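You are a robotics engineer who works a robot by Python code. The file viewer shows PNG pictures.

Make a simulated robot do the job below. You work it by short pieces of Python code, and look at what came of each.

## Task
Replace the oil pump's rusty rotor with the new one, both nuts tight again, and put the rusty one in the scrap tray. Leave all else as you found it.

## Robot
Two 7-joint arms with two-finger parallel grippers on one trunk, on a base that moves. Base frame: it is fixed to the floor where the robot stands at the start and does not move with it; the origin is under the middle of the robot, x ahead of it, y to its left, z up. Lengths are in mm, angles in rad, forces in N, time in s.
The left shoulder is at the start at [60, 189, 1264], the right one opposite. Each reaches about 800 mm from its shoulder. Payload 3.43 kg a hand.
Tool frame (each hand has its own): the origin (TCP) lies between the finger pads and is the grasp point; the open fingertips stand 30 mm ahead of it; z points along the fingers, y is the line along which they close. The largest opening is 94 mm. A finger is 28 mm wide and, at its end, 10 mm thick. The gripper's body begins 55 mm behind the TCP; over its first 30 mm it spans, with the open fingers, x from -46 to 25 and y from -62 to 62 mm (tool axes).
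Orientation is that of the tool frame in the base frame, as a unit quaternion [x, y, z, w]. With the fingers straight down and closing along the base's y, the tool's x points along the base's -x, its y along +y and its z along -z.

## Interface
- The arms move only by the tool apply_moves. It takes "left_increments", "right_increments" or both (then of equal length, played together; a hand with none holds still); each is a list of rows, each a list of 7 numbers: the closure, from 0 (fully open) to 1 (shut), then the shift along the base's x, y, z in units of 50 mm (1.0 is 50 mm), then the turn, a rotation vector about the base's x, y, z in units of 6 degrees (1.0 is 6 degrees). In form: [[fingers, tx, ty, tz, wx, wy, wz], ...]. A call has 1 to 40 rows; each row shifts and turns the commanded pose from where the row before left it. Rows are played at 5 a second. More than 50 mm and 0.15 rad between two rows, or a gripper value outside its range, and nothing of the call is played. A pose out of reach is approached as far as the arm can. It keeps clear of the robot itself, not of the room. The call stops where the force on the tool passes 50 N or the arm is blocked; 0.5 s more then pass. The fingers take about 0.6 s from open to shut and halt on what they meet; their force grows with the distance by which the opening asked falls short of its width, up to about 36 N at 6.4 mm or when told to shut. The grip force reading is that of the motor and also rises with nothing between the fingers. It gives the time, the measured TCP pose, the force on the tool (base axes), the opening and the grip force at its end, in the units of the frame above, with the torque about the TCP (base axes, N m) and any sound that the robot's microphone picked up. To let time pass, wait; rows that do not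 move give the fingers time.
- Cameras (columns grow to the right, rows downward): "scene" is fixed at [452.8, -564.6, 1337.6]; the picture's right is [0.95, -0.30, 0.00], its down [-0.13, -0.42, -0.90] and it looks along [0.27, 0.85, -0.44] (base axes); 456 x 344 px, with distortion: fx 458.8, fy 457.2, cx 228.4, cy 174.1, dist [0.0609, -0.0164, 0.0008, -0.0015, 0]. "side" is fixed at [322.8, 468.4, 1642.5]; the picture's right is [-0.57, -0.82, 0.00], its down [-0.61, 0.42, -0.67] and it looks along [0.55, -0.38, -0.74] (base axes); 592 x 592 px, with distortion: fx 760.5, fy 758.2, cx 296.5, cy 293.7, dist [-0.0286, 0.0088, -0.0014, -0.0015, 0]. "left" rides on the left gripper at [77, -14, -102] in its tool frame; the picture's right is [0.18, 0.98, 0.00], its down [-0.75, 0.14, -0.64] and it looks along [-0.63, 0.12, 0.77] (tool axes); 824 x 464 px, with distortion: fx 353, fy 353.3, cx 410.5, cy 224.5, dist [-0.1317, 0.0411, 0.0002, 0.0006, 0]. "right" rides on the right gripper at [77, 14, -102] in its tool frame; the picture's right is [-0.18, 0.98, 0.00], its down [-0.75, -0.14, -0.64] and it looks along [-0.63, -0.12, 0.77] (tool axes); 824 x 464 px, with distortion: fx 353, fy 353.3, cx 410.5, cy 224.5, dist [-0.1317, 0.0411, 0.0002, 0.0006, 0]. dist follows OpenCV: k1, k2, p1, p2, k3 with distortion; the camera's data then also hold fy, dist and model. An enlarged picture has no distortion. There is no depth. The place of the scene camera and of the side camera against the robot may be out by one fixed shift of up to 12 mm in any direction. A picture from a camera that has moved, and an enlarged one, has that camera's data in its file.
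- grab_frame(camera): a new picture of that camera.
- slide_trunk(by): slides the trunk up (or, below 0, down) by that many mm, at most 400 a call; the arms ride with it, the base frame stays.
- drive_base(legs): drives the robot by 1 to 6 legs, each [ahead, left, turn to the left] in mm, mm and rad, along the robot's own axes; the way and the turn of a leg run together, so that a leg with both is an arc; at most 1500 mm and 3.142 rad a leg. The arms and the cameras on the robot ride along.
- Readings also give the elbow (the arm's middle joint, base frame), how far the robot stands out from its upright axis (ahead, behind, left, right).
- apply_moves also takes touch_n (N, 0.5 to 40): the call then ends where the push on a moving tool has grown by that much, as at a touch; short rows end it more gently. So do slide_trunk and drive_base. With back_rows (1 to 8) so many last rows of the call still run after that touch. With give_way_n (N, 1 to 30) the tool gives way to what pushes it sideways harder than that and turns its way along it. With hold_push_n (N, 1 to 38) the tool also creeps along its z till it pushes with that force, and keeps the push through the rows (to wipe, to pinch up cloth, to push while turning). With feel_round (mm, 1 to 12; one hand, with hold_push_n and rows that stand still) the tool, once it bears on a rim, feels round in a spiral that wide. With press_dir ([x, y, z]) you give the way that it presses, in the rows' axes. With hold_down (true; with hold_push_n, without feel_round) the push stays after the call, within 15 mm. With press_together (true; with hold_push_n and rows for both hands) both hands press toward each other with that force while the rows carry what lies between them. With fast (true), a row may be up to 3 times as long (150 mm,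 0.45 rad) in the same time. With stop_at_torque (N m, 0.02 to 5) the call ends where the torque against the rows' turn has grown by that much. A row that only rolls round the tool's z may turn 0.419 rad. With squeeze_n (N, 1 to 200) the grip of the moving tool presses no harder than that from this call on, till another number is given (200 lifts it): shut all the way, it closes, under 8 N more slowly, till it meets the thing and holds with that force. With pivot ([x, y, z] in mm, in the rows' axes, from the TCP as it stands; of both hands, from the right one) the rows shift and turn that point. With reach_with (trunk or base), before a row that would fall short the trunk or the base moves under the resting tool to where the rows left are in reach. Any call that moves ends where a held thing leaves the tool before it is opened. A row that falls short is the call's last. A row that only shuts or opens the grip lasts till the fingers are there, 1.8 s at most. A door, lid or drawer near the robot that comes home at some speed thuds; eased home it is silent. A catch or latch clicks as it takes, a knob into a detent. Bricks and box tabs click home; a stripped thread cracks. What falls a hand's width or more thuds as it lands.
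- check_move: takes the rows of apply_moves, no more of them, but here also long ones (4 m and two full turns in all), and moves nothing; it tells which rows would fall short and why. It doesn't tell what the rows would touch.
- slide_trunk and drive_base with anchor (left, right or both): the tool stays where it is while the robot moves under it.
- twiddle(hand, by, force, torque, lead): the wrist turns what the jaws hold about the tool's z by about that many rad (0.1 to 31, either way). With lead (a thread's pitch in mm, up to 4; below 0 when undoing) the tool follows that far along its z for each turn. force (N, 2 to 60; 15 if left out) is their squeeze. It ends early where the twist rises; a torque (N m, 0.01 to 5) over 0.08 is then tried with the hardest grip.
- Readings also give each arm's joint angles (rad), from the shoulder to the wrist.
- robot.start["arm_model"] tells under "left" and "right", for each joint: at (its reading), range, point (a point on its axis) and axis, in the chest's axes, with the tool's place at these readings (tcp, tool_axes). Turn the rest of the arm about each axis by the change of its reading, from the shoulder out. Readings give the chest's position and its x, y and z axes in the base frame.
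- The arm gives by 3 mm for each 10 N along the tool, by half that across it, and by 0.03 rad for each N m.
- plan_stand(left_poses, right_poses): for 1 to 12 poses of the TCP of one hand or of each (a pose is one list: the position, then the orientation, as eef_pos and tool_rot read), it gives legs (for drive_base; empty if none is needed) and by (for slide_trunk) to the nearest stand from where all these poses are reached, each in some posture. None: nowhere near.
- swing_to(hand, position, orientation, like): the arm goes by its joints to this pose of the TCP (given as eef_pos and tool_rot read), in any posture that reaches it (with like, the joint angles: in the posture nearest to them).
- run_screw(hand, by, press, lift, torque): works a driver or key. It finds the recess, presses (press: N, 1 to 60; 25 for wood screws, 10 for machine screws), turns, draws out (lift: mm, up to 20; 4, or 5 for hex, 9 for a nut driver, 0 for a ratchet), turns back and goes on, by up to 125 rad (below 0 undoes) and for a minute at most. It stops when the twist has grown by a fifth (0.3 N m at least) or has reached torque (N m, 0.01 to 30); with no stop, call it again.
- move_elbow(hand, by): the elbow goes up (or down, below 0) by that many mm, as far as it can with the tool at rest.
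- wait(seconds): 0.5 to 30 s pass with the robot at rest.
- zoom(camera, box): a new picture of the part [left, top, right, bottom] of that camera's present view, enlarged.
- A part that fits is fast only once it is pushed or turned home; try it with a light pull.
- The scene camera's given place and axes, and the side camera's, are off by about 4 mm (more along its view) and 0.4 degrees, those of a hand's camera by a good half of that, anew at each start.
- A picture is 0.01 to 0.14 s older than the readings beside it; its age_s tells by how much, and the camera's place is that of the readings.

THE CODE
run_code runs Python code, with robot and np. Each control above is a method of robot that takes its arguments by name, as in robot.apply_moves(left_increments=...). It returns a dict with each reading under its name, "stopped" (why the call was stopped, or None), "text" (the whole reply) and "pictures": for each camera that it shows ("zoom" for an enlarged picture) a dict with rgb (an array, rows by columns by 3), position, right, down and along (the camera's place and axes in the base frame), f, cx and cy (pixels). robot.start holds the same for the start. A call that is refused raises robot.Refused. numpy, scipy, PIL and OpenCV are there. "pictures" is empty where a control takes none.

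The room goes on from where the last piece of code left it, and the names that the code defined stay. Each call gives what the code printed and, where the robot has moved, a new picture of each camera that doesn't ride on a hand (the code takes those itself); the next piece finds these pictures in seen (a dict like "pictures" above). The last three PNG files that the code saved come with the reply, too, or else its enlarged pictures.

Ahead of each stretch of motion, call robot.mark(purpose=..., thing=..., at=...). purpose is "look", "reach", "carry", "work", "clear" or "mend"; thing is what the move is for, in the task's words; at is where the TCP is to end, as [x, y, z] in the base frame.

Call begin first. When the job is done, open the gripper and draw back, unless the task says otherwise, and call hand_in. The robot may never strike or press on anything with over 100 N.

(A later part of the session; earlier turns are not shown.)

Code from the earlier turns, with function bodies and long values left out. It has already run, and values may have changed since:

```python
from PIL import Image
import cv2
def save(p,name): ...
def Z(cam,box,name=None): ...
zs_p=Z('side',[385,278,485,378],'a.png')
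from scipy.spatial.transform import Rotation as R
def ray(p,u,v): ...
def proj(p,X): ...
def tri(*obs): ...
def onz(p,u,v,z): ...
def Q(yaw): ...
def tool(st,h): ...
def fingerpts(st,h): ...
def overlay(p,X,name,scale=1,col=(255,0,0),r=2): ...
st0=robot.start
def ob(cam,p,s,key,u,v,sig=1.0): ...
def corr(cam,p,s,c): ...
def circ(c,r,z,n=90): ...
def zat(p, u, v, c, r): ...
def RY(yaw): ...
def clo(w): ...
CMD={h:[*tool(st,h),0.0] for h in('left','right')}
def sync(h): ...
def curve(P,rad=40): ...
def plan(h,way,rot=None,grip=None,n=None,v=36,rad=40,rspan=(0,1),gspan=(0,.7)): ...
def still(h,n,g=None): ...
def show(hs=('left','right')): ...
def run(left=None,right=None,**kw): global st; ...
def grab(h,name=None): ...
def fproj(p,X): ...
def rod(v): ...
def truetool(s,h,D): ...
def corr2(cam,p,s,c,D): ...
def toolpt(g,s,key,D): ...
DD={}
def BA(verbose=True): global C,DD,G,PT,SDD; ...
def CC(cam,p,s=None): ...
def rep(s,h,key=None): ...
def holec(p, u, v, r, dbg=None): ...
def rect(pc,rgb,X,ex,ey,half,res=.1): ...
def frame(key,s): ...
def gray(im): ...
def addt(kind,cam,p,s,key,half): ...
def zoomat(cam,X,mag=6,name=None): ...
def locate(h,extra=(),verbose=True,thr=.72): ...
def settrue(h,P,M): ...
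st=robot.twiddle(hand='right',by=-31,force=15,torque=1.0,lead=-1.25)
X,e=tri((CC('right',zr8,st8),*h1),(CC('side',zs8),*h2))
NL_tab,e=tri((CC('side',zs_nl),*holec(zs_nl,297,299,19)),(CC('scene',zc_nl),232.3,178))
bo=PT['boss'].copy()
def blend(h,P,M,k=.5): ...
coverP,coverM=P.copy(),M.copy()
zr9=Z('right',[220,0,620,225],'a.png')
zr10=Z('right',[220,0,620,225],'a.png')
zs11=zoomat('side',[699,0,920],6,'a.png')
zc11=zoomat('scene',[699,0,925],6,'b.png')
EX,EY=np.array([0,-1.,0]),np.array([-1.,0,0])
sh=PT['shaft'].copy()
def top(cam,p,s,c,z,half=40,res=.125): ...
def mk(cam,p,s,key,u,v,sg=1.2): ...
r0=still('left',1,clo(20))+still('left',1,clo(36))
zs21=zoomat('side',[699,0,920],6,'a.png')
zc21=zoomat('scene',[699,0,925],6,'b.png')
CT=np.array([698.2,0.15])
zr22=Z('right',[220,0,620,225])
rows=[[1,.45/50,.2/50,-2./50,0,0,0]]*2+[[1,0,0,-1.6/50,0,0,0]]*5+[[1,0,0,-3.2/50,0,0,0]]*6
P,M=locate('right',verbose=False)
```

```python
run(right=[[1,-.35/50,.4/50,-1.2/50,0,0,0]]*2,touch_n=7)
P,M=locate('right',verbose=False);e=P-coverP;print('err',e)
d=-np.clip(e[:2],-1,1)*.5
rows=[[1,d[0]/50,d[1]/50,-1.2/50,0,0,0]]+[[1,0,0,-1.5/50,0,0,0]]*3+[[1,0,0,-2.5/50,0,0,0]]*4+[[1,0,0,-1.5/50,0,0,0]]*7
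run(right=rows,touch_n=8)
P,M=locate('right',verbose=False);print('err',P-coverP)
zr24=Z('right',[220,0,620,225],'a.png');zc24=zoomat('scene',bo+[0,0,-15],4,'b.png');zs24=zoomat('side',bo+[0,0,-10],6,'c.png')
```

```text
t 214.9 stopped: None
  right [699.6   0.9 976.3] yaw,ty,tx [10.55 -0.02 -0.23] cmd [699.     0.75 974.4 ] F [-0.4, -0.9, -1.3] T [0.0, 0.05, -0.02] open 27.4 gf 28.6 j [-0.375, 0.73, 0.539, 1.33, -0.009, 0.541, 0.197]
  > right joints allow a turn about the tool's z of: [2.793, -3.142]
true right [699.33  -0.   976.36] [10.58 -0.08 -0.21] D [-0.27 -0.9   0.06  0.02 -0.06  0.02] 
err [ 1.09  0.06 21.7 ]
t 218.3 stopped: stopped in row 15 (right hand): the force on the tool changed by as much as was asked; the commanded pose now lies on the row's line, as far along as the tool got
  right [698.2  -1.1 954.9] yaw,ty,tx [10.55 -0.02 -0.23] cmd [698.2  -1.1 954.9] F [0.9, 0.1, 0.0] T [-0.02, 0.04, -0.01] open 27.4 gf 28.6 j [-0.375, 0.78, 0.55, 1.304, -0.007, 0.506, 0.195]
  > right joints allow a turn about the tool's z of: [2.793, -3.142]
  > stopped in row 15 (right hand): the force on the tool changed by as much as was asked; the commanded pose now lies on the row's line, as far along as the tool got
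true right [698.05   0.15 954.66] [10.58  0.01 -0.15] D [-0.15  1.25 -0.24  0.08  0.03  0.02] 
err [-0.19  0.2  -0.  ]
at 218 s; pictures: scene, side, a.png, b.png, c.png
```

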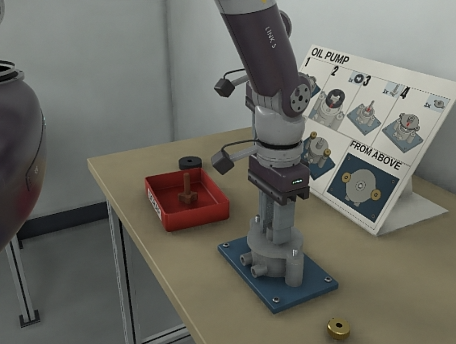

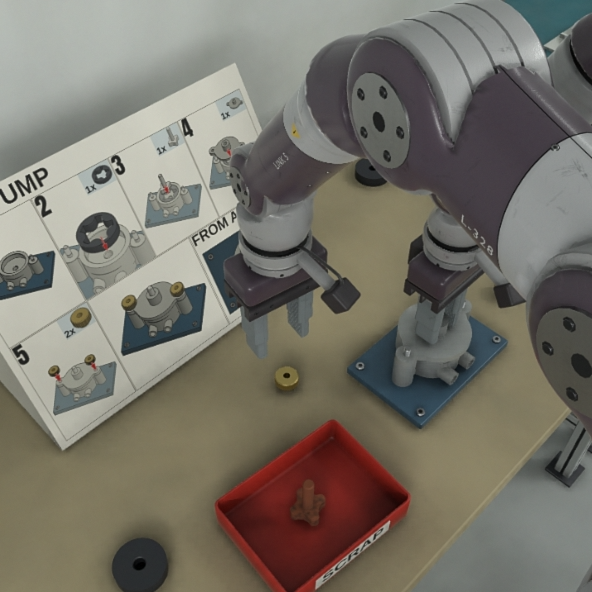

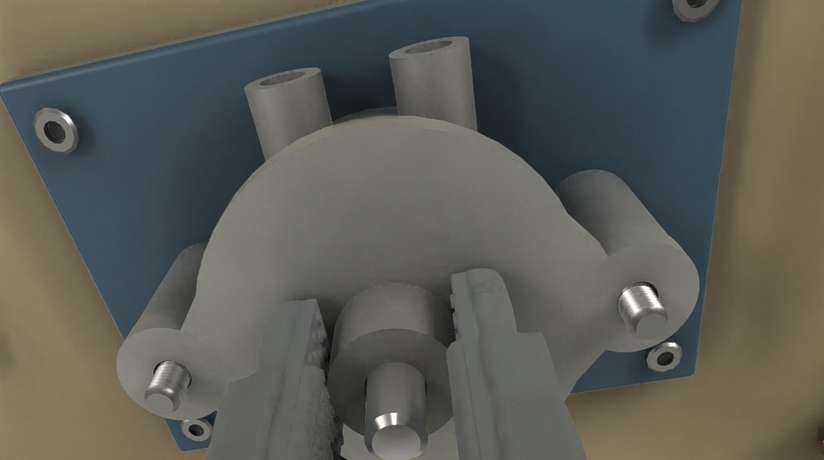

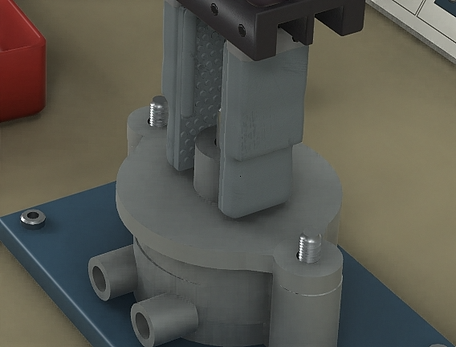

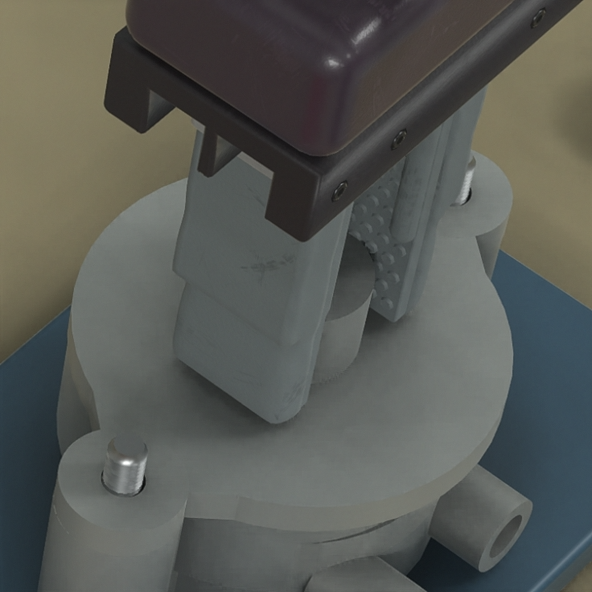

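```python
g=np.array([725.3,-160.9,877.4]);p1=zoomat('side',g,6);p2=zoomat('scene',g,6)
Image.fromarray(np.hstack([top('side',p1,st,g,877.4,20,.1),top('scene',p2,st,g,877.4,20,.1)])).save('c.png')
def nut_in(cam,p,s,g):
    im={'rgb':top(cam,p,s,g,g[2],12,.1)};gg=im['rgb'].astype(float).mean(2);gg=cv2.GaussianBlur(gg,(0,0),12);j,i=np.unravel_index(gg[70:170,70:170].argmin(),(100,100))
    c=holec(im,i+70,j+70,43);c=holec(im,*c,43);X=np.asarray(g)+EX*(c[0]-120)*.1+EY*(c[1]-120)*.1;pc=CC(cam,p,s)
    return (pc,*fproj(pc,X)),X
o1,X1=nut_in('side',p1,st,g);o2,X2=nut_in('scene',p2,st,g);NR_tab,e=tri(o1,o2);print(NR_tab,e,X1,X2)
assert np.linalg.norm(NR_tab-g)<3
settrue('right',P,M)
robot.mark(purpose='clear',thing='pump cover',at=list(P))
run(right=still('right',2,clo(44)))
robot.mark(purpose='reach',thing='right nut',at=[NR_tab[0],NR_tab[1],895])
run(right=plan('right',[[P[0],P[1],1014],[712,-85,1010],[NR_tab[0],NR_tab[1],980],[NR_tab[0],NR_tab[1],915]],RY(25),rad=30,rspan=(.25,.9)))
P,M=locate('right');zr25=zoomat('right',NR_tab,4,'a.png');o,X=nut_in('right',zr25,st,NR_tab);print(X,X-P)
```

```text
[ 727.5  -158.16  874.26] [0.08, 0.08] [ 725.81 -155.6   877.4 ] [ 725.51 -160.9   877.4 ]
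Traceback (most recent call last):
  File "code48", line 9, in <module>
    assert np.linalg.norm(NR_tab-g)<3
           ^^^^^^^^^^^^^^^^^^^^^^^^^^
AssertionError
at 218 s; pictures: c.png
```

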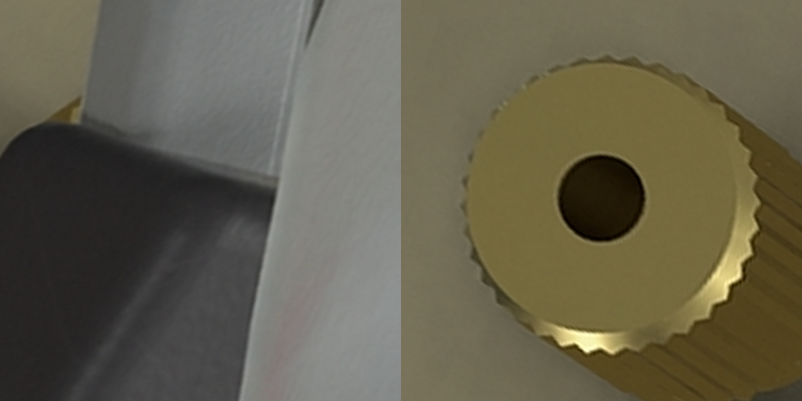

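```python
NR_tab=X2.copy()
settrue('right',P,M)
robot.mark(purpose='clear',thing='pump cover',at=[float(x) for x in P])
run(right=still('right',2,clo(44)))
robot.mark(purpose='reach',thing='right nut',at=[NR_tab[0],NR_tab[1],895])
run(right=plan('right',[[P[0],P[1],1016],[712,-85,1012],[NR_tab[0],NR_tab[1],980],[NR_tab[0],NR_tab[1],915]],RY(25),rad=26,rspan=(.25,.9)))
P,M=locate('right');zr25=zoomat('right',NR_tab,4,'a.png');o,X=nut_in('right',zr25,st,NR_tab);print(X,X-P)
```

```text
t 219.2 stopped: None
  right [698.6  -1.3 954.7] yaw,ty,tx [10.55  0.1  -0.12] cmd [698.05   0.15 954.66] F [0.6, -0.4, 0.4] T [0.03, 0.03, -0.03] open 43.4 gf 0.0 j [-0.374, 0.782, 0.548, 1.302, -0.007, 0.51, 0.194]
  > right joints allow a turn about the tool's z of: [2.793, -3.142]
t 222.0 stopped: None
  right [ 724.9 -160.3  913.9] yaw,ty,tx [24.82 -0.22  0.05] cmd [ 725.51 -160.9   915.  ] F [-0.8, 0.4, 0.2] T [-0.01, -0.04, -0.01] open 43.4 gf 0.0 j [0.002, 0.881, 0.569, 1.248, -0.002, 0.44, -0.435]
  > right joints allow a turn about the tool's z of: [3.316, -2.443]
locate [('scene', ('b1', 1, -1), 0.82), ('scene', ('b2', 1, -1), 0.73)] maxres 0.5 sd [0.5  0.65 0.64]
true right [ 724.9  -160.72  913.54] [24.83 -0.22  0.06] D [-0.   -0.42 -0.36  0.01 -0.    0.  ] 
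[ 726.03 -160.58  877.4 ] [  1.13   0.14 -36.14]
at 222 s; pictures: scene, side, a.png
```

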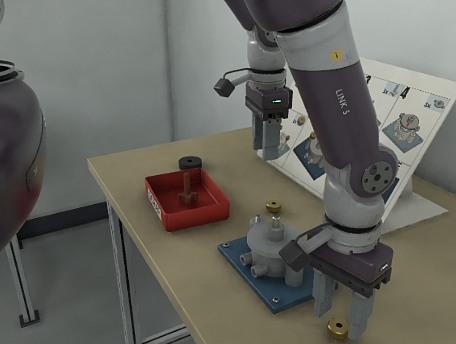

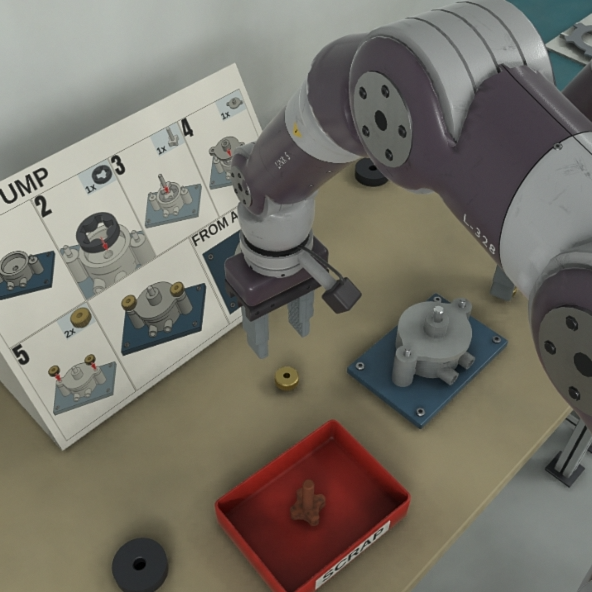

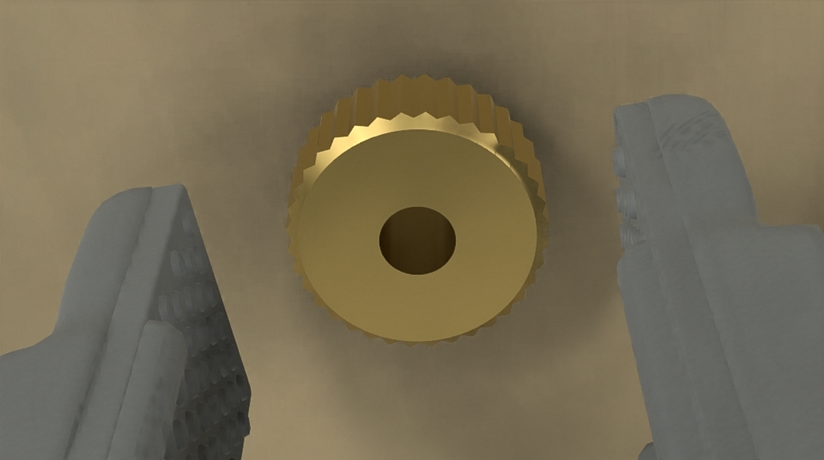

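```python
blend('right',P,M,.7)
run(right=plan('right',[[X[0],X[1],904],[X[0],X[1],895]],RY(25),clo(38),n=4)+still('right',3,1.0),squeeze_n=22)
P,M=locate('right',verbose=False);zr26=zoomat('right',NR_tab,4);o,X=nut_in('right',zr26,st,NR_tab);inR=M.T@(X-P);print('in tool',inR)
SR=np.array([709.3,-53.1]);SL=np.array([689.55,53.25])
robot.mark(purpose='carry',thing='right nut',at=[SR[0],SR[1],963])
run(right=plan('right',[[P[0],P[1],992],[SR[0],SR[1]-.5,992],[SR[0],SR[1]-.5,976]],RY(30),rad=35,v=30)+still('right',1,1.0))
P,M=locate('right');g=P+M@inR
zr27=zoomat('right',g,4,'a.png');zc27=zoomat('scene',g-[0,0,12],6,'b.png');zs27=zoomat('side',g-[0,0,12],6,'c.png')
o,X=nut_in('right',zr27,st,g);print(X,'err',X[:2]-SR)
```

```text
t 224.3 stopped: None
  right [ 727.  -160.5  896.7] yaw,ty,tx [24.96  0.   -0.  ] cmd [ 726.03 -160.58  895.  ] F [0.3, -0.2, 0.0] T [0.02, 0.01, 0.01] open 29.3 gf 20.7 j [0.002, 0.939, 0.564, 1.206, -0.002, 0.431, -0.436]
  > right joints allow a turn about the tool's z of: [3.316, -2.443]
true right [ 726.01 -160.61  895.96] [24.95 -0.01  0.01] D [-0.99 -0.11 -0.74  0.01 -0.01 -0.01] 
in tool [-0.62 -0.04 18.56]
t 227.0 stopped: None
  right [711.2 -52.9 977.7] yaw,ty,tx [30.02 -0.03 -0.11] cmd [709.3 -53.6 976. ] F [-0.3, 0.0, 0.0] T [0.01, 0.01, -0.01] open 29.3 gf 19.8 j [-0.25, 0.705, 0.553, 1.354, -0.002, 0.524, -0.274]
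  > right joints allow a turn about the tool's z of: [3.142, -2.618]
locate [('right', 'scrA', 0.83), ('right', 'scrD', 0.87), ('scene', ('b1', 1, 1), 0.81), ('scene', ('b1', 1, -1), 0.75), ('scene', ('b2', 1, 1), 0.82), ('scene', ('b2', 1, -1), 0.76)] maxres 0.7 sd [0.22 0.43 0.33]
true right [710.84 -53.37 977.54] [30.1  -0.01 -0.07] D [-0.36 -0.47 -0.16  0.04  0.02  0.08] 
[711.4  -53.11 958.98] err [ 2.1  -0.01]
at 227 s; pictures: scene, side, a.png, b.png, c.png
```

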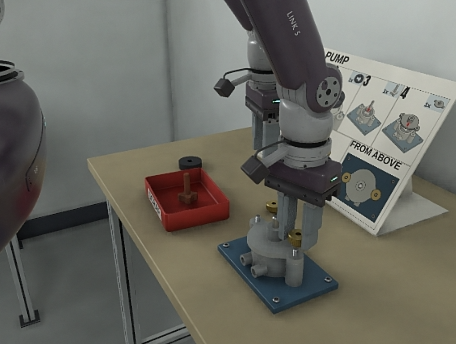

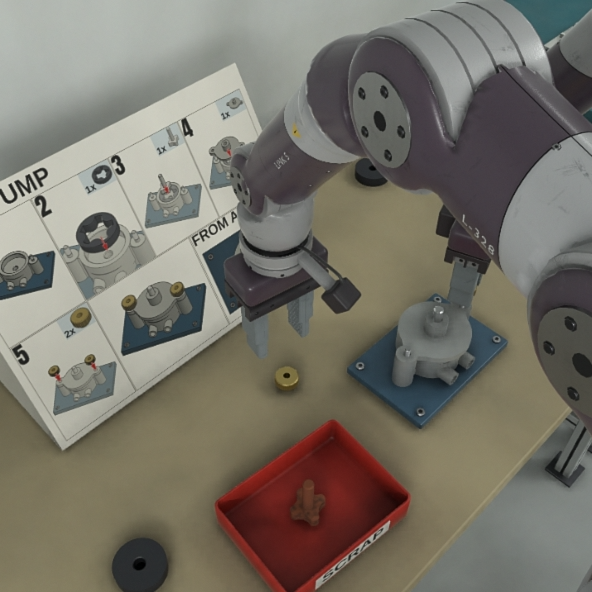

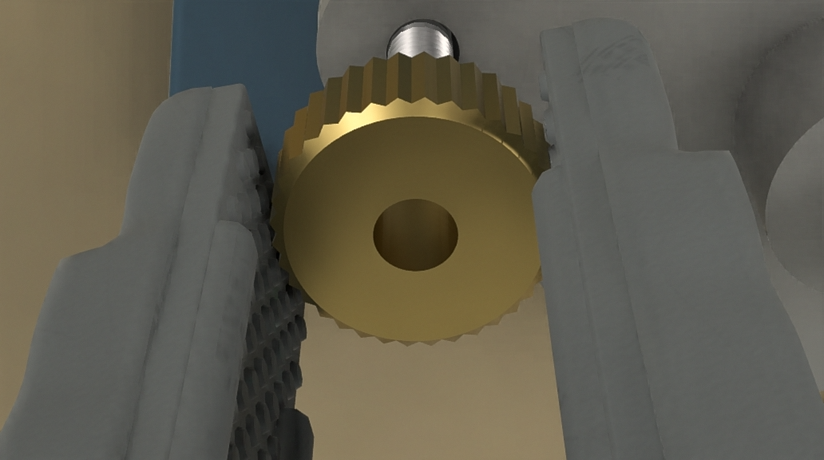

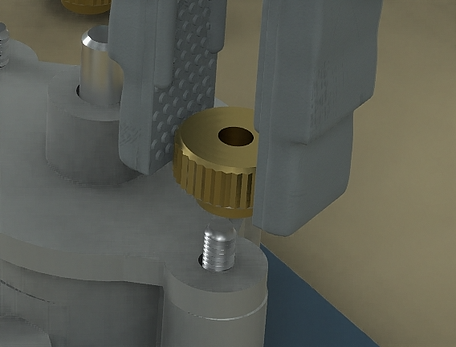

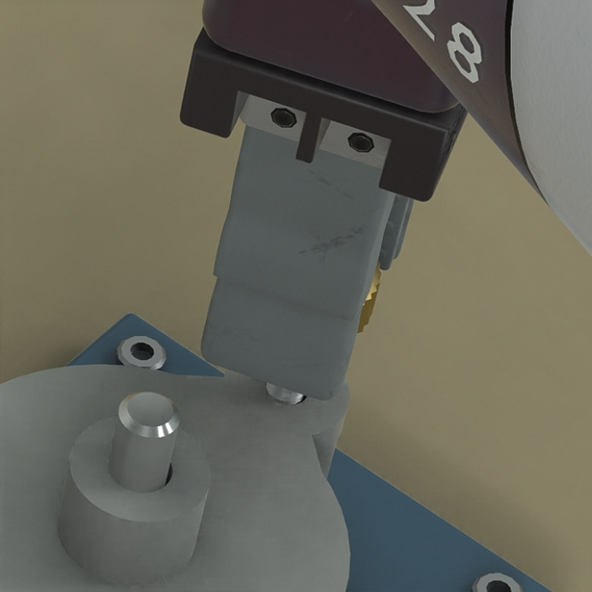

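```python
ex=[mk('side',zs27,st,('right','fs',-1,1),284,118.5),mk('side',zs27,st,('right','fs',1,1),361,142)]
P,M=locate('right',ex);g=P+M@inR
TF=gray(rect(CC('side',zs27),zs27['rgb'],*frame(('right','fs',1,1),st),3.0))
def fsx(h):
    DD.pop((st['t'],h),None);out=[]
    for sx in(-1,1):
        key=(h,'fs',sx,1);X,ex,ey=frame(key,st);p=zoomat('side',X);pc=CC('side',p)
        m=cv2.matchTemplate(gray(rect(pc,p['rgb'],X,ex,ey,7.5)),TF,cv2.TM_CCOEFF_NORMED);j,i=np.unravel_index(m.argmax(),m.shape);c=m.shape[0]//2
        if m.max()>.75: out.append(mk('side',p,st,key,*fproj(pc,X+ex*(i-c)*.1+ey*(j-c)*.1)))
    return out
print('nut',g,tri(nut_in('right',zr27,st,g)[0],(CC('scene',zc27),236,136.5)));e=g[:2]-SR;print(e)
run(right=[[1,-e[0]*.42/50,-e[1]*.42/50,-2.6/50,0,0,0]]*2+still('right',1,1.0))
P,M=locate('right',fsx('right'),verbose=False);g=P+M@inR;print('nut',g,g[:2]-SR)
zoomat('scene',g-[0,0,12],6,'b.png');
```

```text
locate [('right', 'scrA', 0.83), ('right', 'scrD', 0.87), ('scene', ('b1', 1, 1), 0.81), ('scene', ('b1', 1, -1), 0.75), ('scene', ('b2', 1, 1), 0.82), ('scene', ('b2', 1, -1), 0.76)] maxres 0.7 sd [0.12 0.14 0.14]
true right [710.8  -53.48 977.62] [30.09 -0.01 -0.06] D [-0.4  -0.58 -0.08  0.05  0.02  0.07] 
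nut [711.36 -53.22 959.06] (array([711.6 , -53.15, 958.71]), [0.03, 0.03])
[ 2.06 -0.12]
t 228.0 stopped: None
  right [708.7 -53.3 972.1] yaw,ty,tx [30.02  0.   -0.  ] cmd [707.57 -53.5  970.8 ] F [-0.2, 0.3, -1.0] T [-0.01, 0.03, -0.02] open 29.3 gf 21.1 j [-0.251, 0.714, 0.559, 1.354, -0.003, 0.513, -0.272]
  > right joints allow a turn about the tool's z of: [3.142, -2.618]
true right [707.31 -53.31 972.44] [30.02 -0.04 -0.05] D [-1.39 -0.01  0.34 -0.05 -0.04 -0.  ] 
nut [707.88 -53.05 953.88] [-1.42  0.05]
at 228 s; pictures: scene, side, b.png
```

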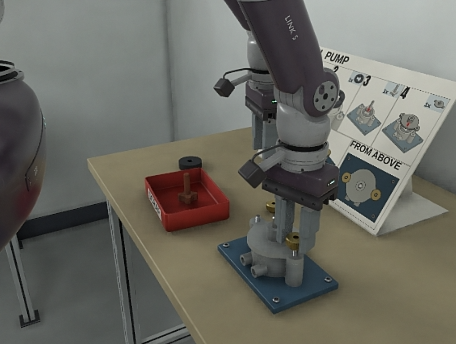

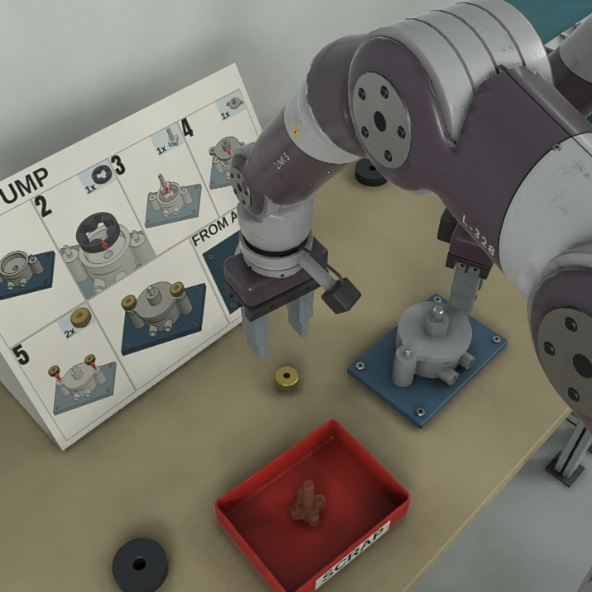

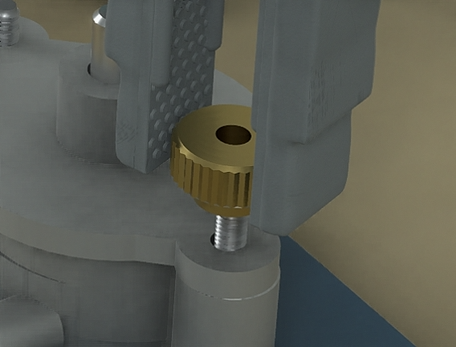

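```python
run(right=[[1,.55/50,0,-.7/50,0,0,0]]*2+[[1,0,0,-1.1/50,0,0,0]]*9,touch_n=4)
P,M=locate('right',fsx('right'),verbose=False);g=P+M@inR;print('nut',g,g[:2]-SR,'rise',g[2]-939.75)
zoomat('right',g,4,'a.png');zoomat('scene',g-[0,0,12],6,'b.png');
```

```text
t 230.5 stopped: stopped in row 10 (right hand): the force on the tool changed by as much as was asked; the commanded pose now lies on the row's line, as far along as the tool got
  right [709.4 -53.9 964.1] yaw,ty,tx [30.02  0.   -0.  ] cmd [709.4 -53.9 964.1] F [-1.1, 1.1, -0.9] T [0.11, 0.06, 0.0] open 29.3 gf 20.0 j [-0.248, 0.738, 0.562, 1.339, 0.0, 0.501, -0.278]
  > right joints allow a turn about the tool's z of: [3.142, -2.618]
  > stopped in row 10 (right hand): the force on the tool changed by as much as was asked; the commanded pose now lies on the row's line, as far along as the tool got
true right [708.67 -53.48 963.82] [30.04  0.   -0.04] D [-0.73  0.42 -0.28 -0.04  0.    0.02] 
nut [709.22 -53.21 945.26] [-0.08 -0.11] rise 5.506686177220104
at 230 s; pictures: scene, side, a.png, b.png
```

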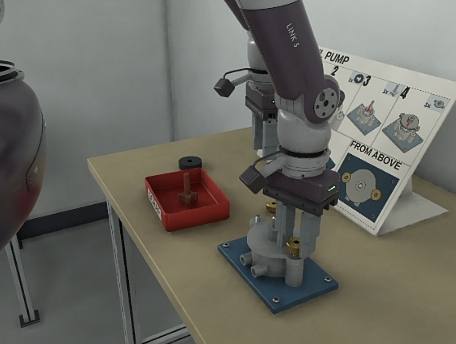

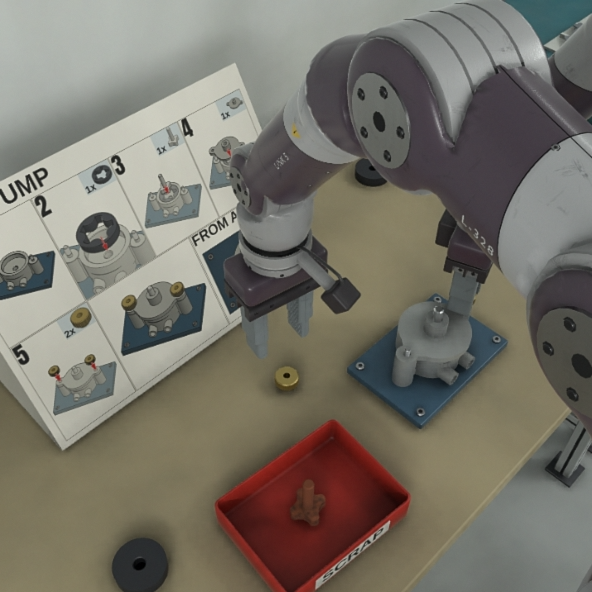

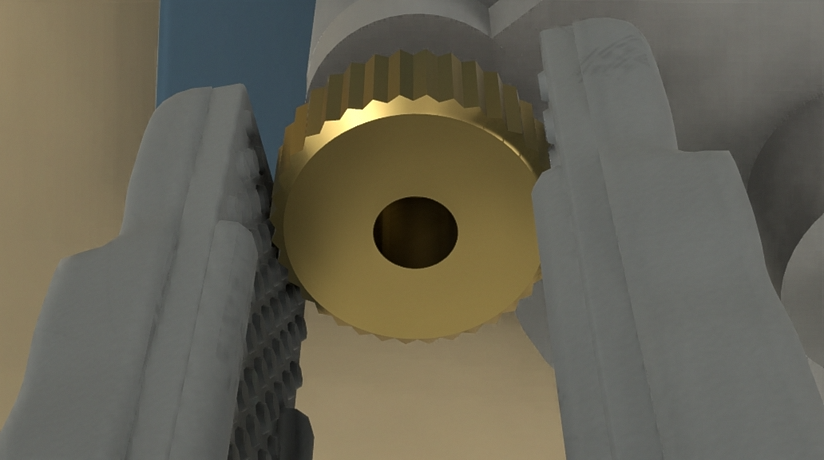

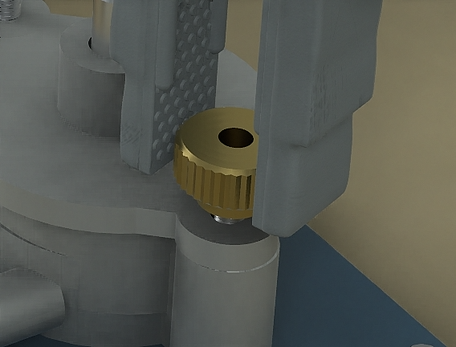

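```python
robot.mark(purpose='work',thing='right nut',at=[SR[0],SR[1],958])
st=robot.twiddle(hand='right',by=5.58,force=15,lead=1.25);show(['right'])
def rise(key,cam='scene',guess=4,name=None):
    g=PT[key]+[0,0,guess];p=zoomat(cam,g-[0,0,8],6,name);o,X=nut_in(cam,p,st,g);pc=o[0]
    u0=fproj(pc,PT[key]);dz=fproj(pc,PT[key]+[0,0,1])-u0;d=np.array(o[1:])-u0;r=d@dz/(dz@dz);return round(float(r),2),(d-r*dz).round(1)
P,M=locate('right',fsx('right'),verbose=False);print('rise',rise('nutR',name='b.png'));zoomat('right',g,4,'a.png');
```

```text
t 242.2 stopped: None
  right [709.5 -52.4 960.7] yaw,ty,tx [-109.79    0.48    0.08] cmd [709.4 -53.9 964.1] F [-0.3, 0.0, 0.1] T [-0.02, 0.02, -0.03] open 45.5 gf 0.1 j [-0.25, 0.747, 0.562, 1.323, 0.003, 0.515, 2.161]
  > fingers rolled: 5.585
  > strokes: 3
true right [709.76 -52.86 960.9 ] [-109.8     0.47    0.07] D [ 0.26 -0.46  0.2  -0.01 -0.01 -0.01] 
rise (4.07, array([-0.1, -0. ]))
at 242 s; pictures: scene, side, b.png, a.png
```

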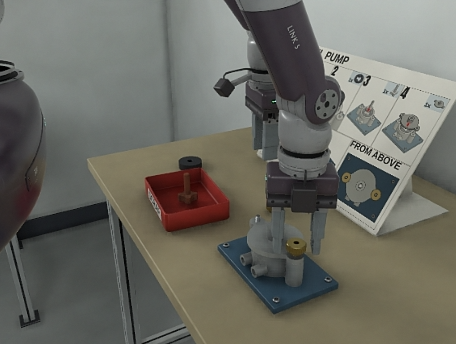

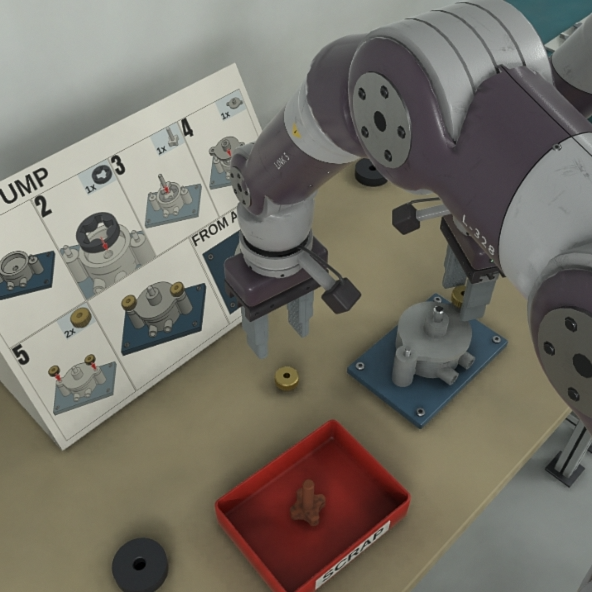

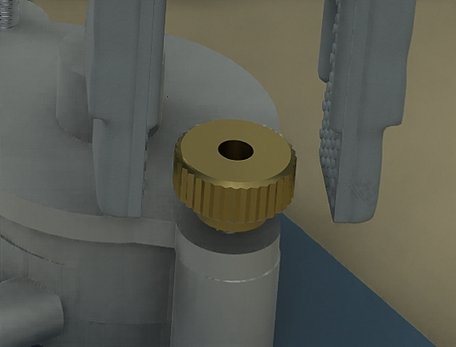

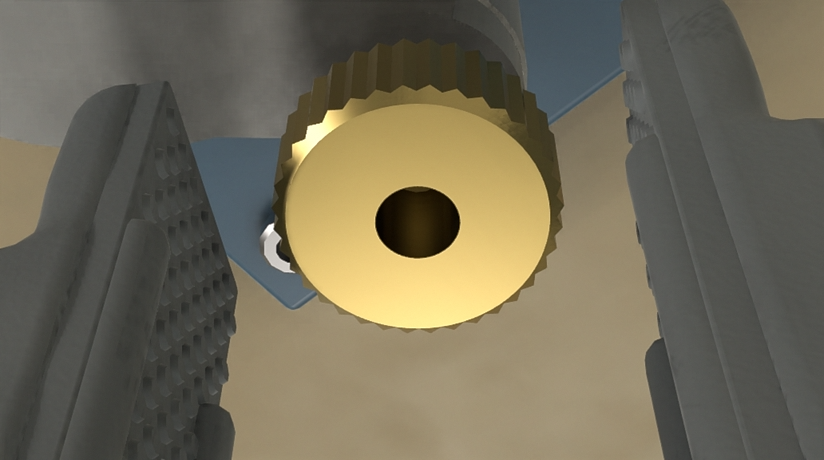

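```python
settrue('right',P,M);CMD['right'][2]=clo(40)
yaw0=(R.from_matrix(M)*RY(0).inv()).as_euler('zyx',degrees=True)[0]
ax=-tool(st,'right')[1].as_matrix()[:,2]
rows=[[clo(40),0,0,0,*(ax*(30-yaw0)/7/6)] for i in range(7)]
run(right=rows)
P,M=locate('right',fsx('right'),verbose=False);print(P[:2]-SR)
```

```text
t 244.1 stopped: None
  right [710.5 -52.2 962.7] yaw,ty,tx [30.38  0.89  0.23] cmd [709.76 -52.86 960.9 ] F [0.9, -0.4, -0.5] T [0.02, 0.0, -0.03] open 40.5 gf 0.0 j [-0.248, 0.745, 0.565, 1.314, 0.016, 0.529, -0.298]
  > right joints allow a turn about the tool's z of: [3.316, -2.618]
true right [709.66 -51.72 963.06] [30.18  0.83  0.23] D [-0.84  0.48  0.36 -0.   -0.07 -0.2 ] 
[0.36 1.38]
at 244 s; pictures: scene, side, 579_zoom.png, 580_zoom.png, 581_zoom.png
```

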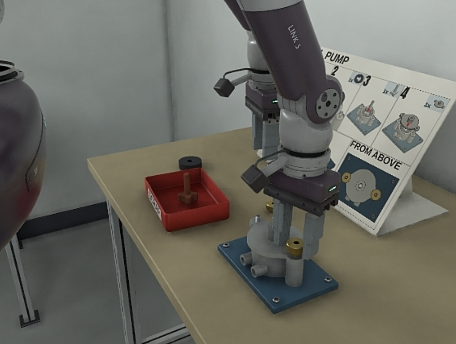

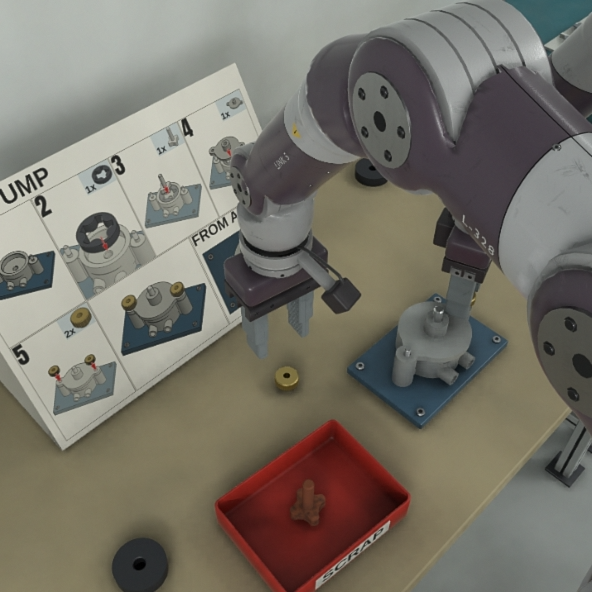

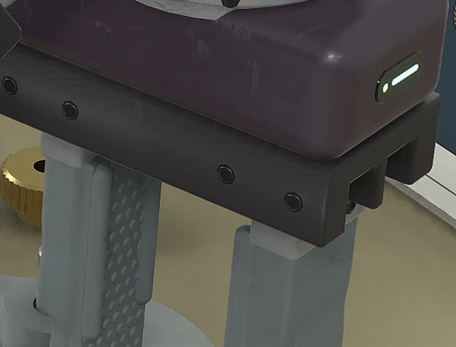

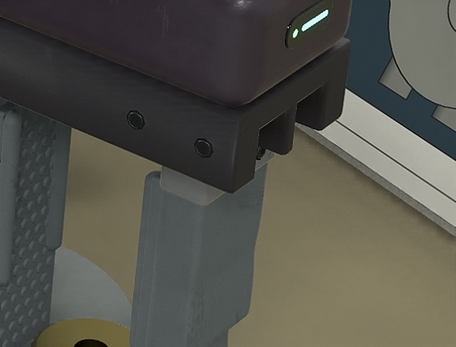

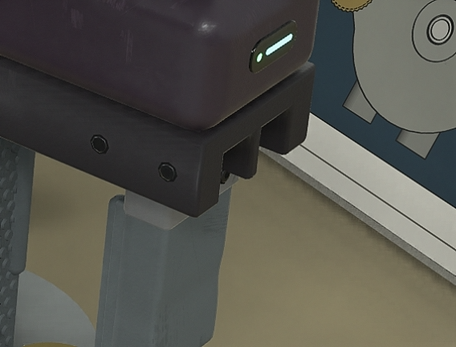

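```python
settrue('right',P,M)
t_=P+.75*(np.r_[SR,961]-P)
run(right=plan('right',[t_],RY(30),clo(36),n=2))
P,M=locate('right',fsx('right'),verbose=False);print(P[:2]-SR)
st=robot.twiddle(hand='right',by=26,force=15,torque=0.8,lead=1.25);show(['right'])
print('rise',rise('nutR',guess=0,name='b.png'),rise('nutR','side',guess=0,name='c.png'));grab('right','a.png');
```

```text
t 244.9 stopped: None
  right [712.1 -52.4 961.4] yaw,ty,tx [30.13 -0.14 -0.08] cmd [709.39 -52.76 961.51] F [0.9, 0.2, 0.6] T [-0.04, 0.01, 0.02] open 37.3 gf 0.1 j [-0.25, 0.742, 0.574, 1.319, -0.005, 0.504, -0.272]
  > right joints allow a turn about the tool's z of: [3.142, -2.618]
true right [710.14 -53.18 961.33] [30.17 -0.07 -0.08] D [-1.96 -0.78 -0.07 -0.    0.07  0.04] 
[ 0.84 -0.08]
t 301.3 stopped: it turns too hard, or the strokes slip, at about 0.55 N m
  right [710.5 -52.9 957.7] yaw,ty,tx [-39.26   0.36   0.01] cmd [709.39 -52.76 961.51] F [-0.1, -0.8, -0.1] T [0.01, -0.01, -0.01] open 45.2 gf 0.0 j [-0.25, 0.752, 0.565, 1.326, -0.002, 0.499, 0.935]
  > fingers rolled: 19.618
  > strokes: 10
  > stopped: it turns too hard, or the strokes slip, at about 0.55 N m
rise (-1.59, array([23.5,  1.7])) (0.07, array([-0.4, -0.1]))
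at 301 s; pictures: scene, side, b.png, c.png, a.png
```

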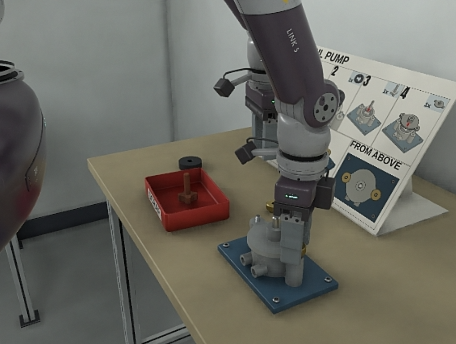

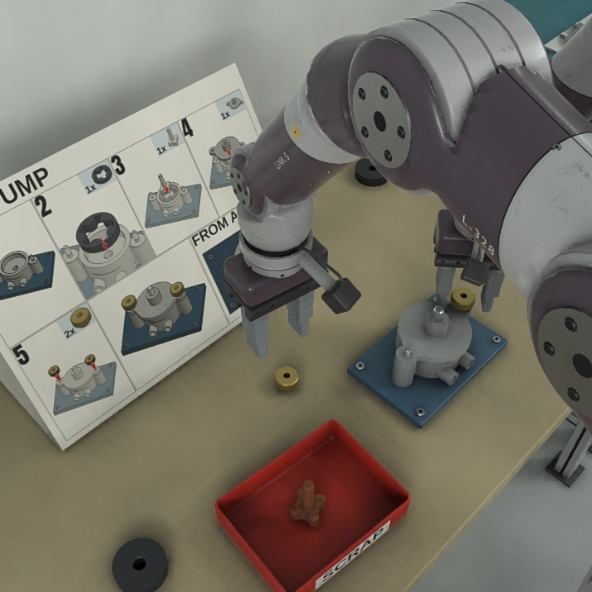

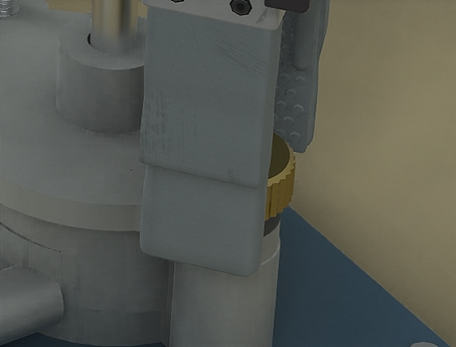

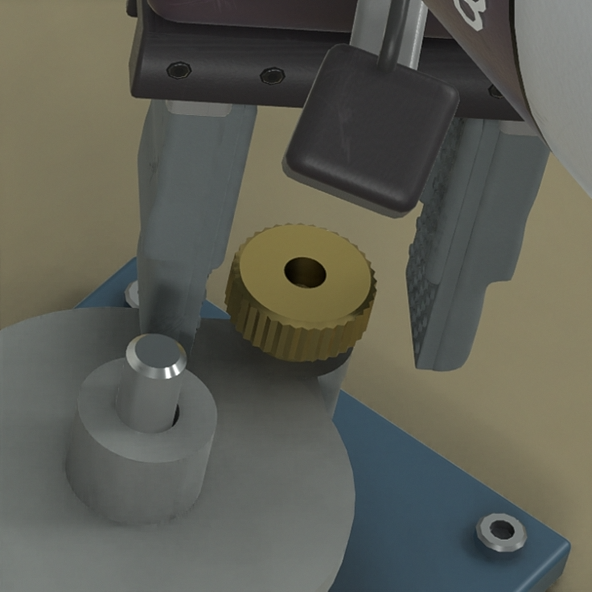

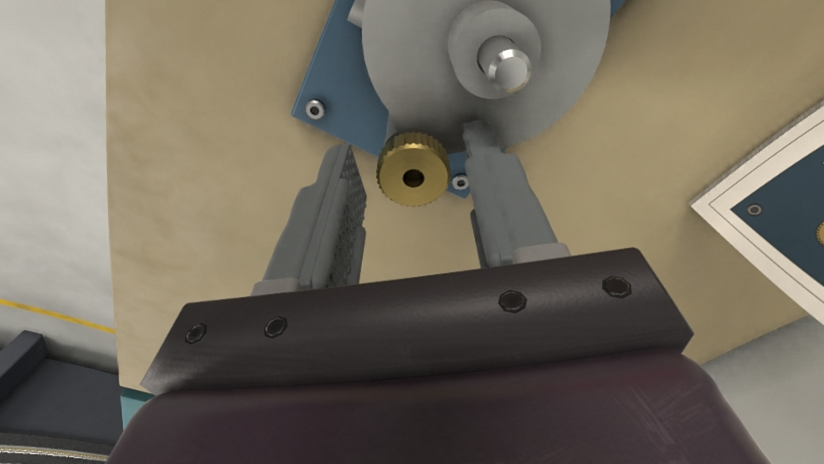

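```python
def rise_p(key,cam,p,s,guess=0):
    g=PT[key]+[0,0,guess];o,X=nut_in(cam,p,s,g);pc=o[0]
    u0=fproj(pc,PT[key]);dz=fproj(pc,PT[key]+[0,0,1])-u0;d=np.array(o[1:])-u0;r=d@dz/(dz@dz);return round(float(r),3),(d-r*dz).round(2)
pn=Z('side',[385,278,485,378])
print(rise_p('nutR','side',zs_p,st0),rise_p('nutR','side',pn,st))
a_=cv2.resize(zs_p['rgb'][40:240,370:550],None,fx=3.5,fy=3.5,interpolation=cv2.INTER_CUBIC);b_=cv2.resize(pn['rgb'][40:240,370:550],None,fx=3.5,fy=3.5,interpolation=cv2.INTER_CUBIC)
Image.fromarray(np.hstack([a_,b_])).save('a.png')
```

```text
(0.039, array([-0.38, -0.09])) (0.017, array([-0.35, -0.09]))
at 301 s; pictures: a.png
```

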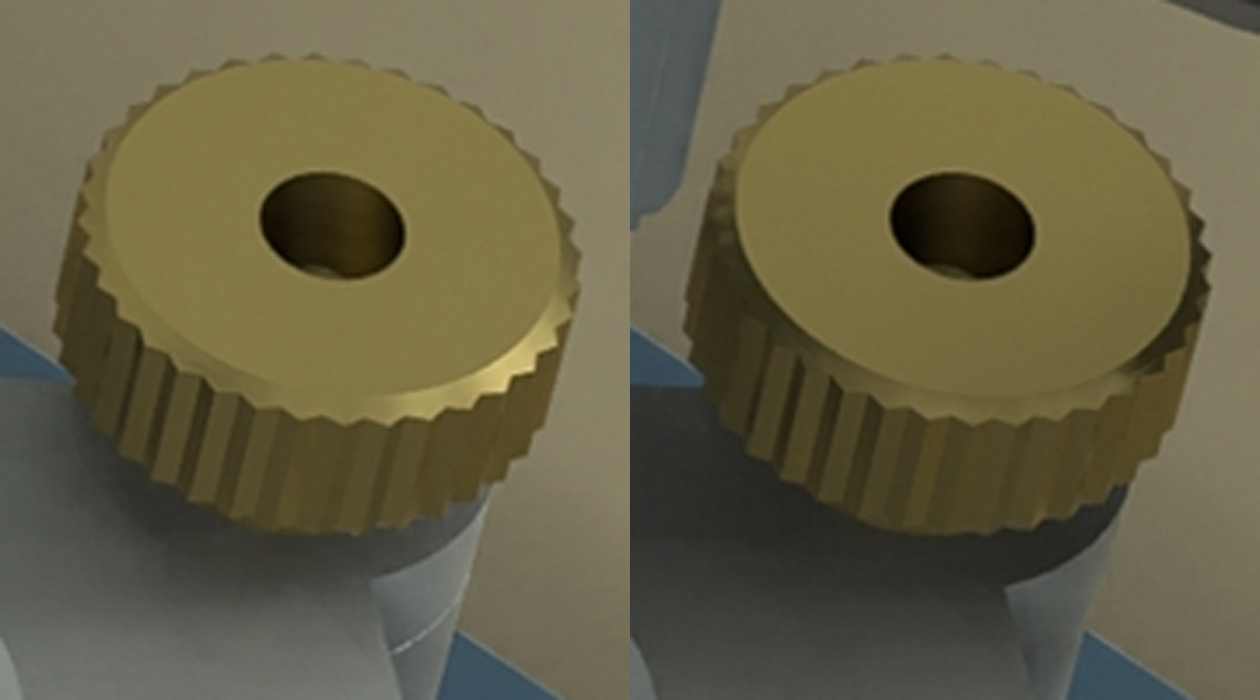

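```python
sync('right');CMD['right'][2]=clo(45);p0=CMD['right'][0]
robot.mark(purpose='clear',thing='right nut',at=[715,-250,1060])
run(right=plan('right',[[p0[0],p0[1],1010],[715,-250,1060]],RY(0),0.0,rad=28,rspan=(.25,1),gspan=(.45,1)))
P,M=locate('left',verbose=False);blend('left',P,M,.4)
robot.mark(purpose='reach',thing='left nut',at=[NL_tab[0],NL_tab[1],896])
run(left=plan('left',[[NL_tab[0],NL_tab[1],950],[NL_tab[0],NL_tab[1],915]],RY(0)))
P,M=locate('left');zl30=zoomat('left',NL_tab,4,'a.png');o,X=nut_in('left',zl30,st,NL_tab);print(X,X-P)
```

```text
t 304.4 stopped: None
  right [ 713.6 -250.4 1060.2] yaw,ty,tx [-0.11  0.   -0.  ] cmd [ 715. -250. 1060.] F [-0.3, -0.1, -0.4] T [0.02, -0.05, 0.01] open 93.9 gf 0.1 j [0.211, 0.524, 0.497, 1.435, -0.002, 0.682, -0.208]
  > right joints allow a turn about the tool's z of: [3.142, -2.793]
true left [ 755.1   190.64 1010.67] [-0.41 -0.38 -0.06] D [-1.1   0.14  0.37 -0.06 -0.04  0.04] 
t 305.8 stopped: None
  left [770.8 170.7 915.9] yaw,ty,tx [-0.46 -0.34 -0.12] cmd [770.28 170.95 915.  ] F [0.3, 0.1, -0.5] T [0.03, -0.01, -0.02] open 43.2 gf 0.1 j [-0.096, 1.03, 0.445, 1.063, 0.002, 0.597, 0.089]
  > left joints allow a turn about the tool's z of: [2.967, -2.793]
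locate [('left', 'scrD', 0.79), ('side', ('b1', 1, 1), 0.74), ('side', ('b2', 1, 1), 0.74), ('scene', ('b1', 1, 1), 0.93), ('scene', ('b1', 1, -1), 0.94), ('scene', ('b2', 1, 1), 0.92), ('scene', ('b2', 1, -1), 0.92), ('scene', ('fs', 1, -1), 0.97), ('scene', ('fs', -1, -1), 0.94)] maxres 2.0 sd [0.13 0.12 0.16]
true left [770.96 171.21 917.67] [-0.48 -0.33 -0.05] D [ 0.16  0.51  1.77  0.07  0.02 -0.02] 
[770.47 170.7  877.37] [ -0.5   -0.52 -40.3 ]
at 306 s; pictures: scene, side, a.png
```

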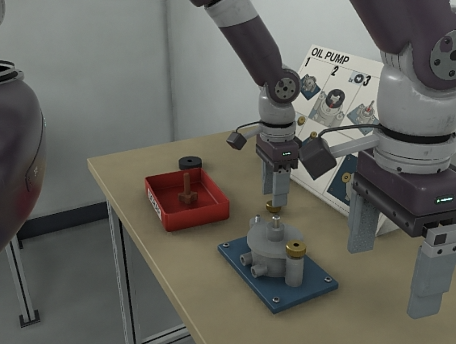

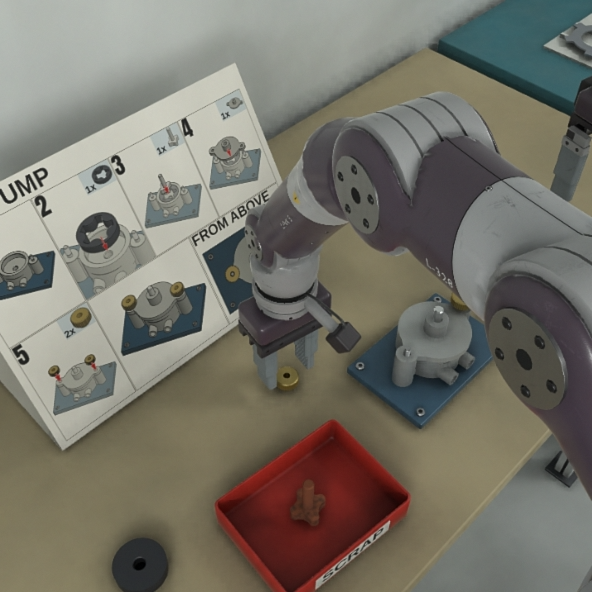

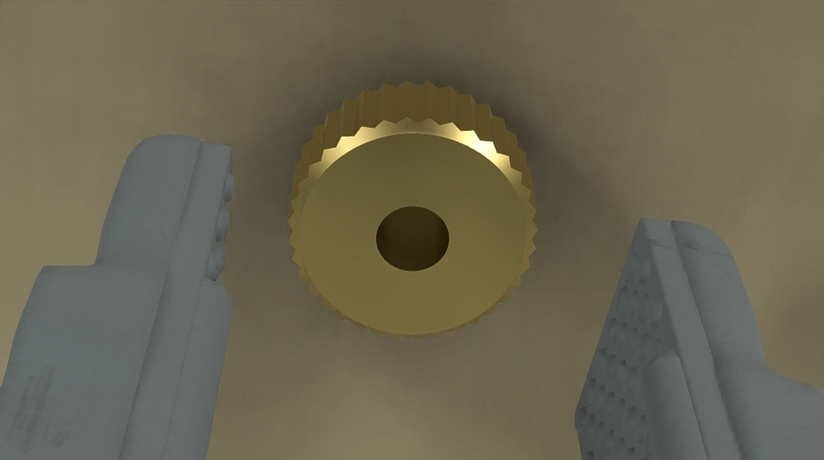

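```python
blend('left',P,M,.6)
run(left=plan('left',[[X[0],X[1],904],[X[0],X[1],895]],RY(0),clo(38),n=4)+still('left',3,1.0),squeeze_n=22)
P,M=locate('left',verbose=False);zl31=zoomat('left',NL_tab,4);o,X=nut_in('left',zl31,st,NL_tab);inL=M.T@(X-P);print('in tool',inL)
blend('left',P,M,.5);tl=SL-(X-P)[:2]
robot.mark(purpose='carry',thing='left nut',at=[SL[0],SL[1],963])
run(left=plan('left',[[P[0],P[1],992],[tl[0],tl[1]+.8,992],[tl[0],tl[1]+.8,975]],RY(0),rad=35,v=30)+still('left',1,1.0))
P,M=locate('left');g=P+M@inL
zl32=zoomat('left',g,4,'a.png');zc32=zoomat('scene',g-[0,0,12],6,'b.png');zs32=zoomat('side',g-[0,0,12],6,'c.png')
o,X=nut_in('left',zl32,st,g);print(g,X,'err',X[:2]-SL)
```

```text
t 307.9 stopped: None
  left [771.  169.8 892.6] yaw,ty,tx [ 0.11 -0.11 -0.11] cmd [770.47 170.7  895.  ] F [0.2, 0.9, 0.2] T [0.01, 0.03, -0.01] open 28.6 gf 20.7 j [-0.098, 1.1, 0.44, 1.016, 0.0, 0.583, 0.101]
  > left joints allow a turn about the tool's z of: [2.967, -2.793]
true left [769.85 170.96 892.95] [ 0.08 -0.1   0.02] D [-1.15  1.16  0.35  0.14  0.01 -0.04] 
in tool [-0.63 -0.03 15.58]
t 311.4 stopped: None
  left [689.5  53.4 976.3] yaw,ty,tx [ 0.11 -0.11 -0.11] cmd [688.89  54.07 975.  ] F [0.6, -0.2, -1.0] T [-0.01, -0.02, -0.01] open 28.6 gf 21.2 j [-0.389, 0.709, 0.555, 1.356, 0.0, 0.52, 0.393]
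  > left joints allow a turn about the tool's z of: [3.316, -2.618]
locate [('left', 'scrA', 0.99), ('left', 'scrB', 0.99), ('side', ('b1', 1, 1), 0.95), ('side', ('b1', 1, -1), 0.84), ('side', ('b2', 1, 1), 0.9), ('side', ('b2', 1, -1), 0.87), ('scene', ('b1', 1, 1), 0.96), ('scene', ('b1', 1, -1), 0.94), ('scene', ('b2', 1, 1), 0.95), ('scene', ('b2', 1, -1), 0.94)] maxres 1.2 sd [0.09 0.1  0.13]
true left [689.48  54.18 975.76] [0.12 0.03 0.03] D [-0.02  0.78 -0.54  0.14  0.14  0.01] 
[690.11  54.16 960.18] [690.11  54.16 960.18] err [0.56 0.91]
at 311 s; pictures: scene, side, a.png, b.png, c.png
```

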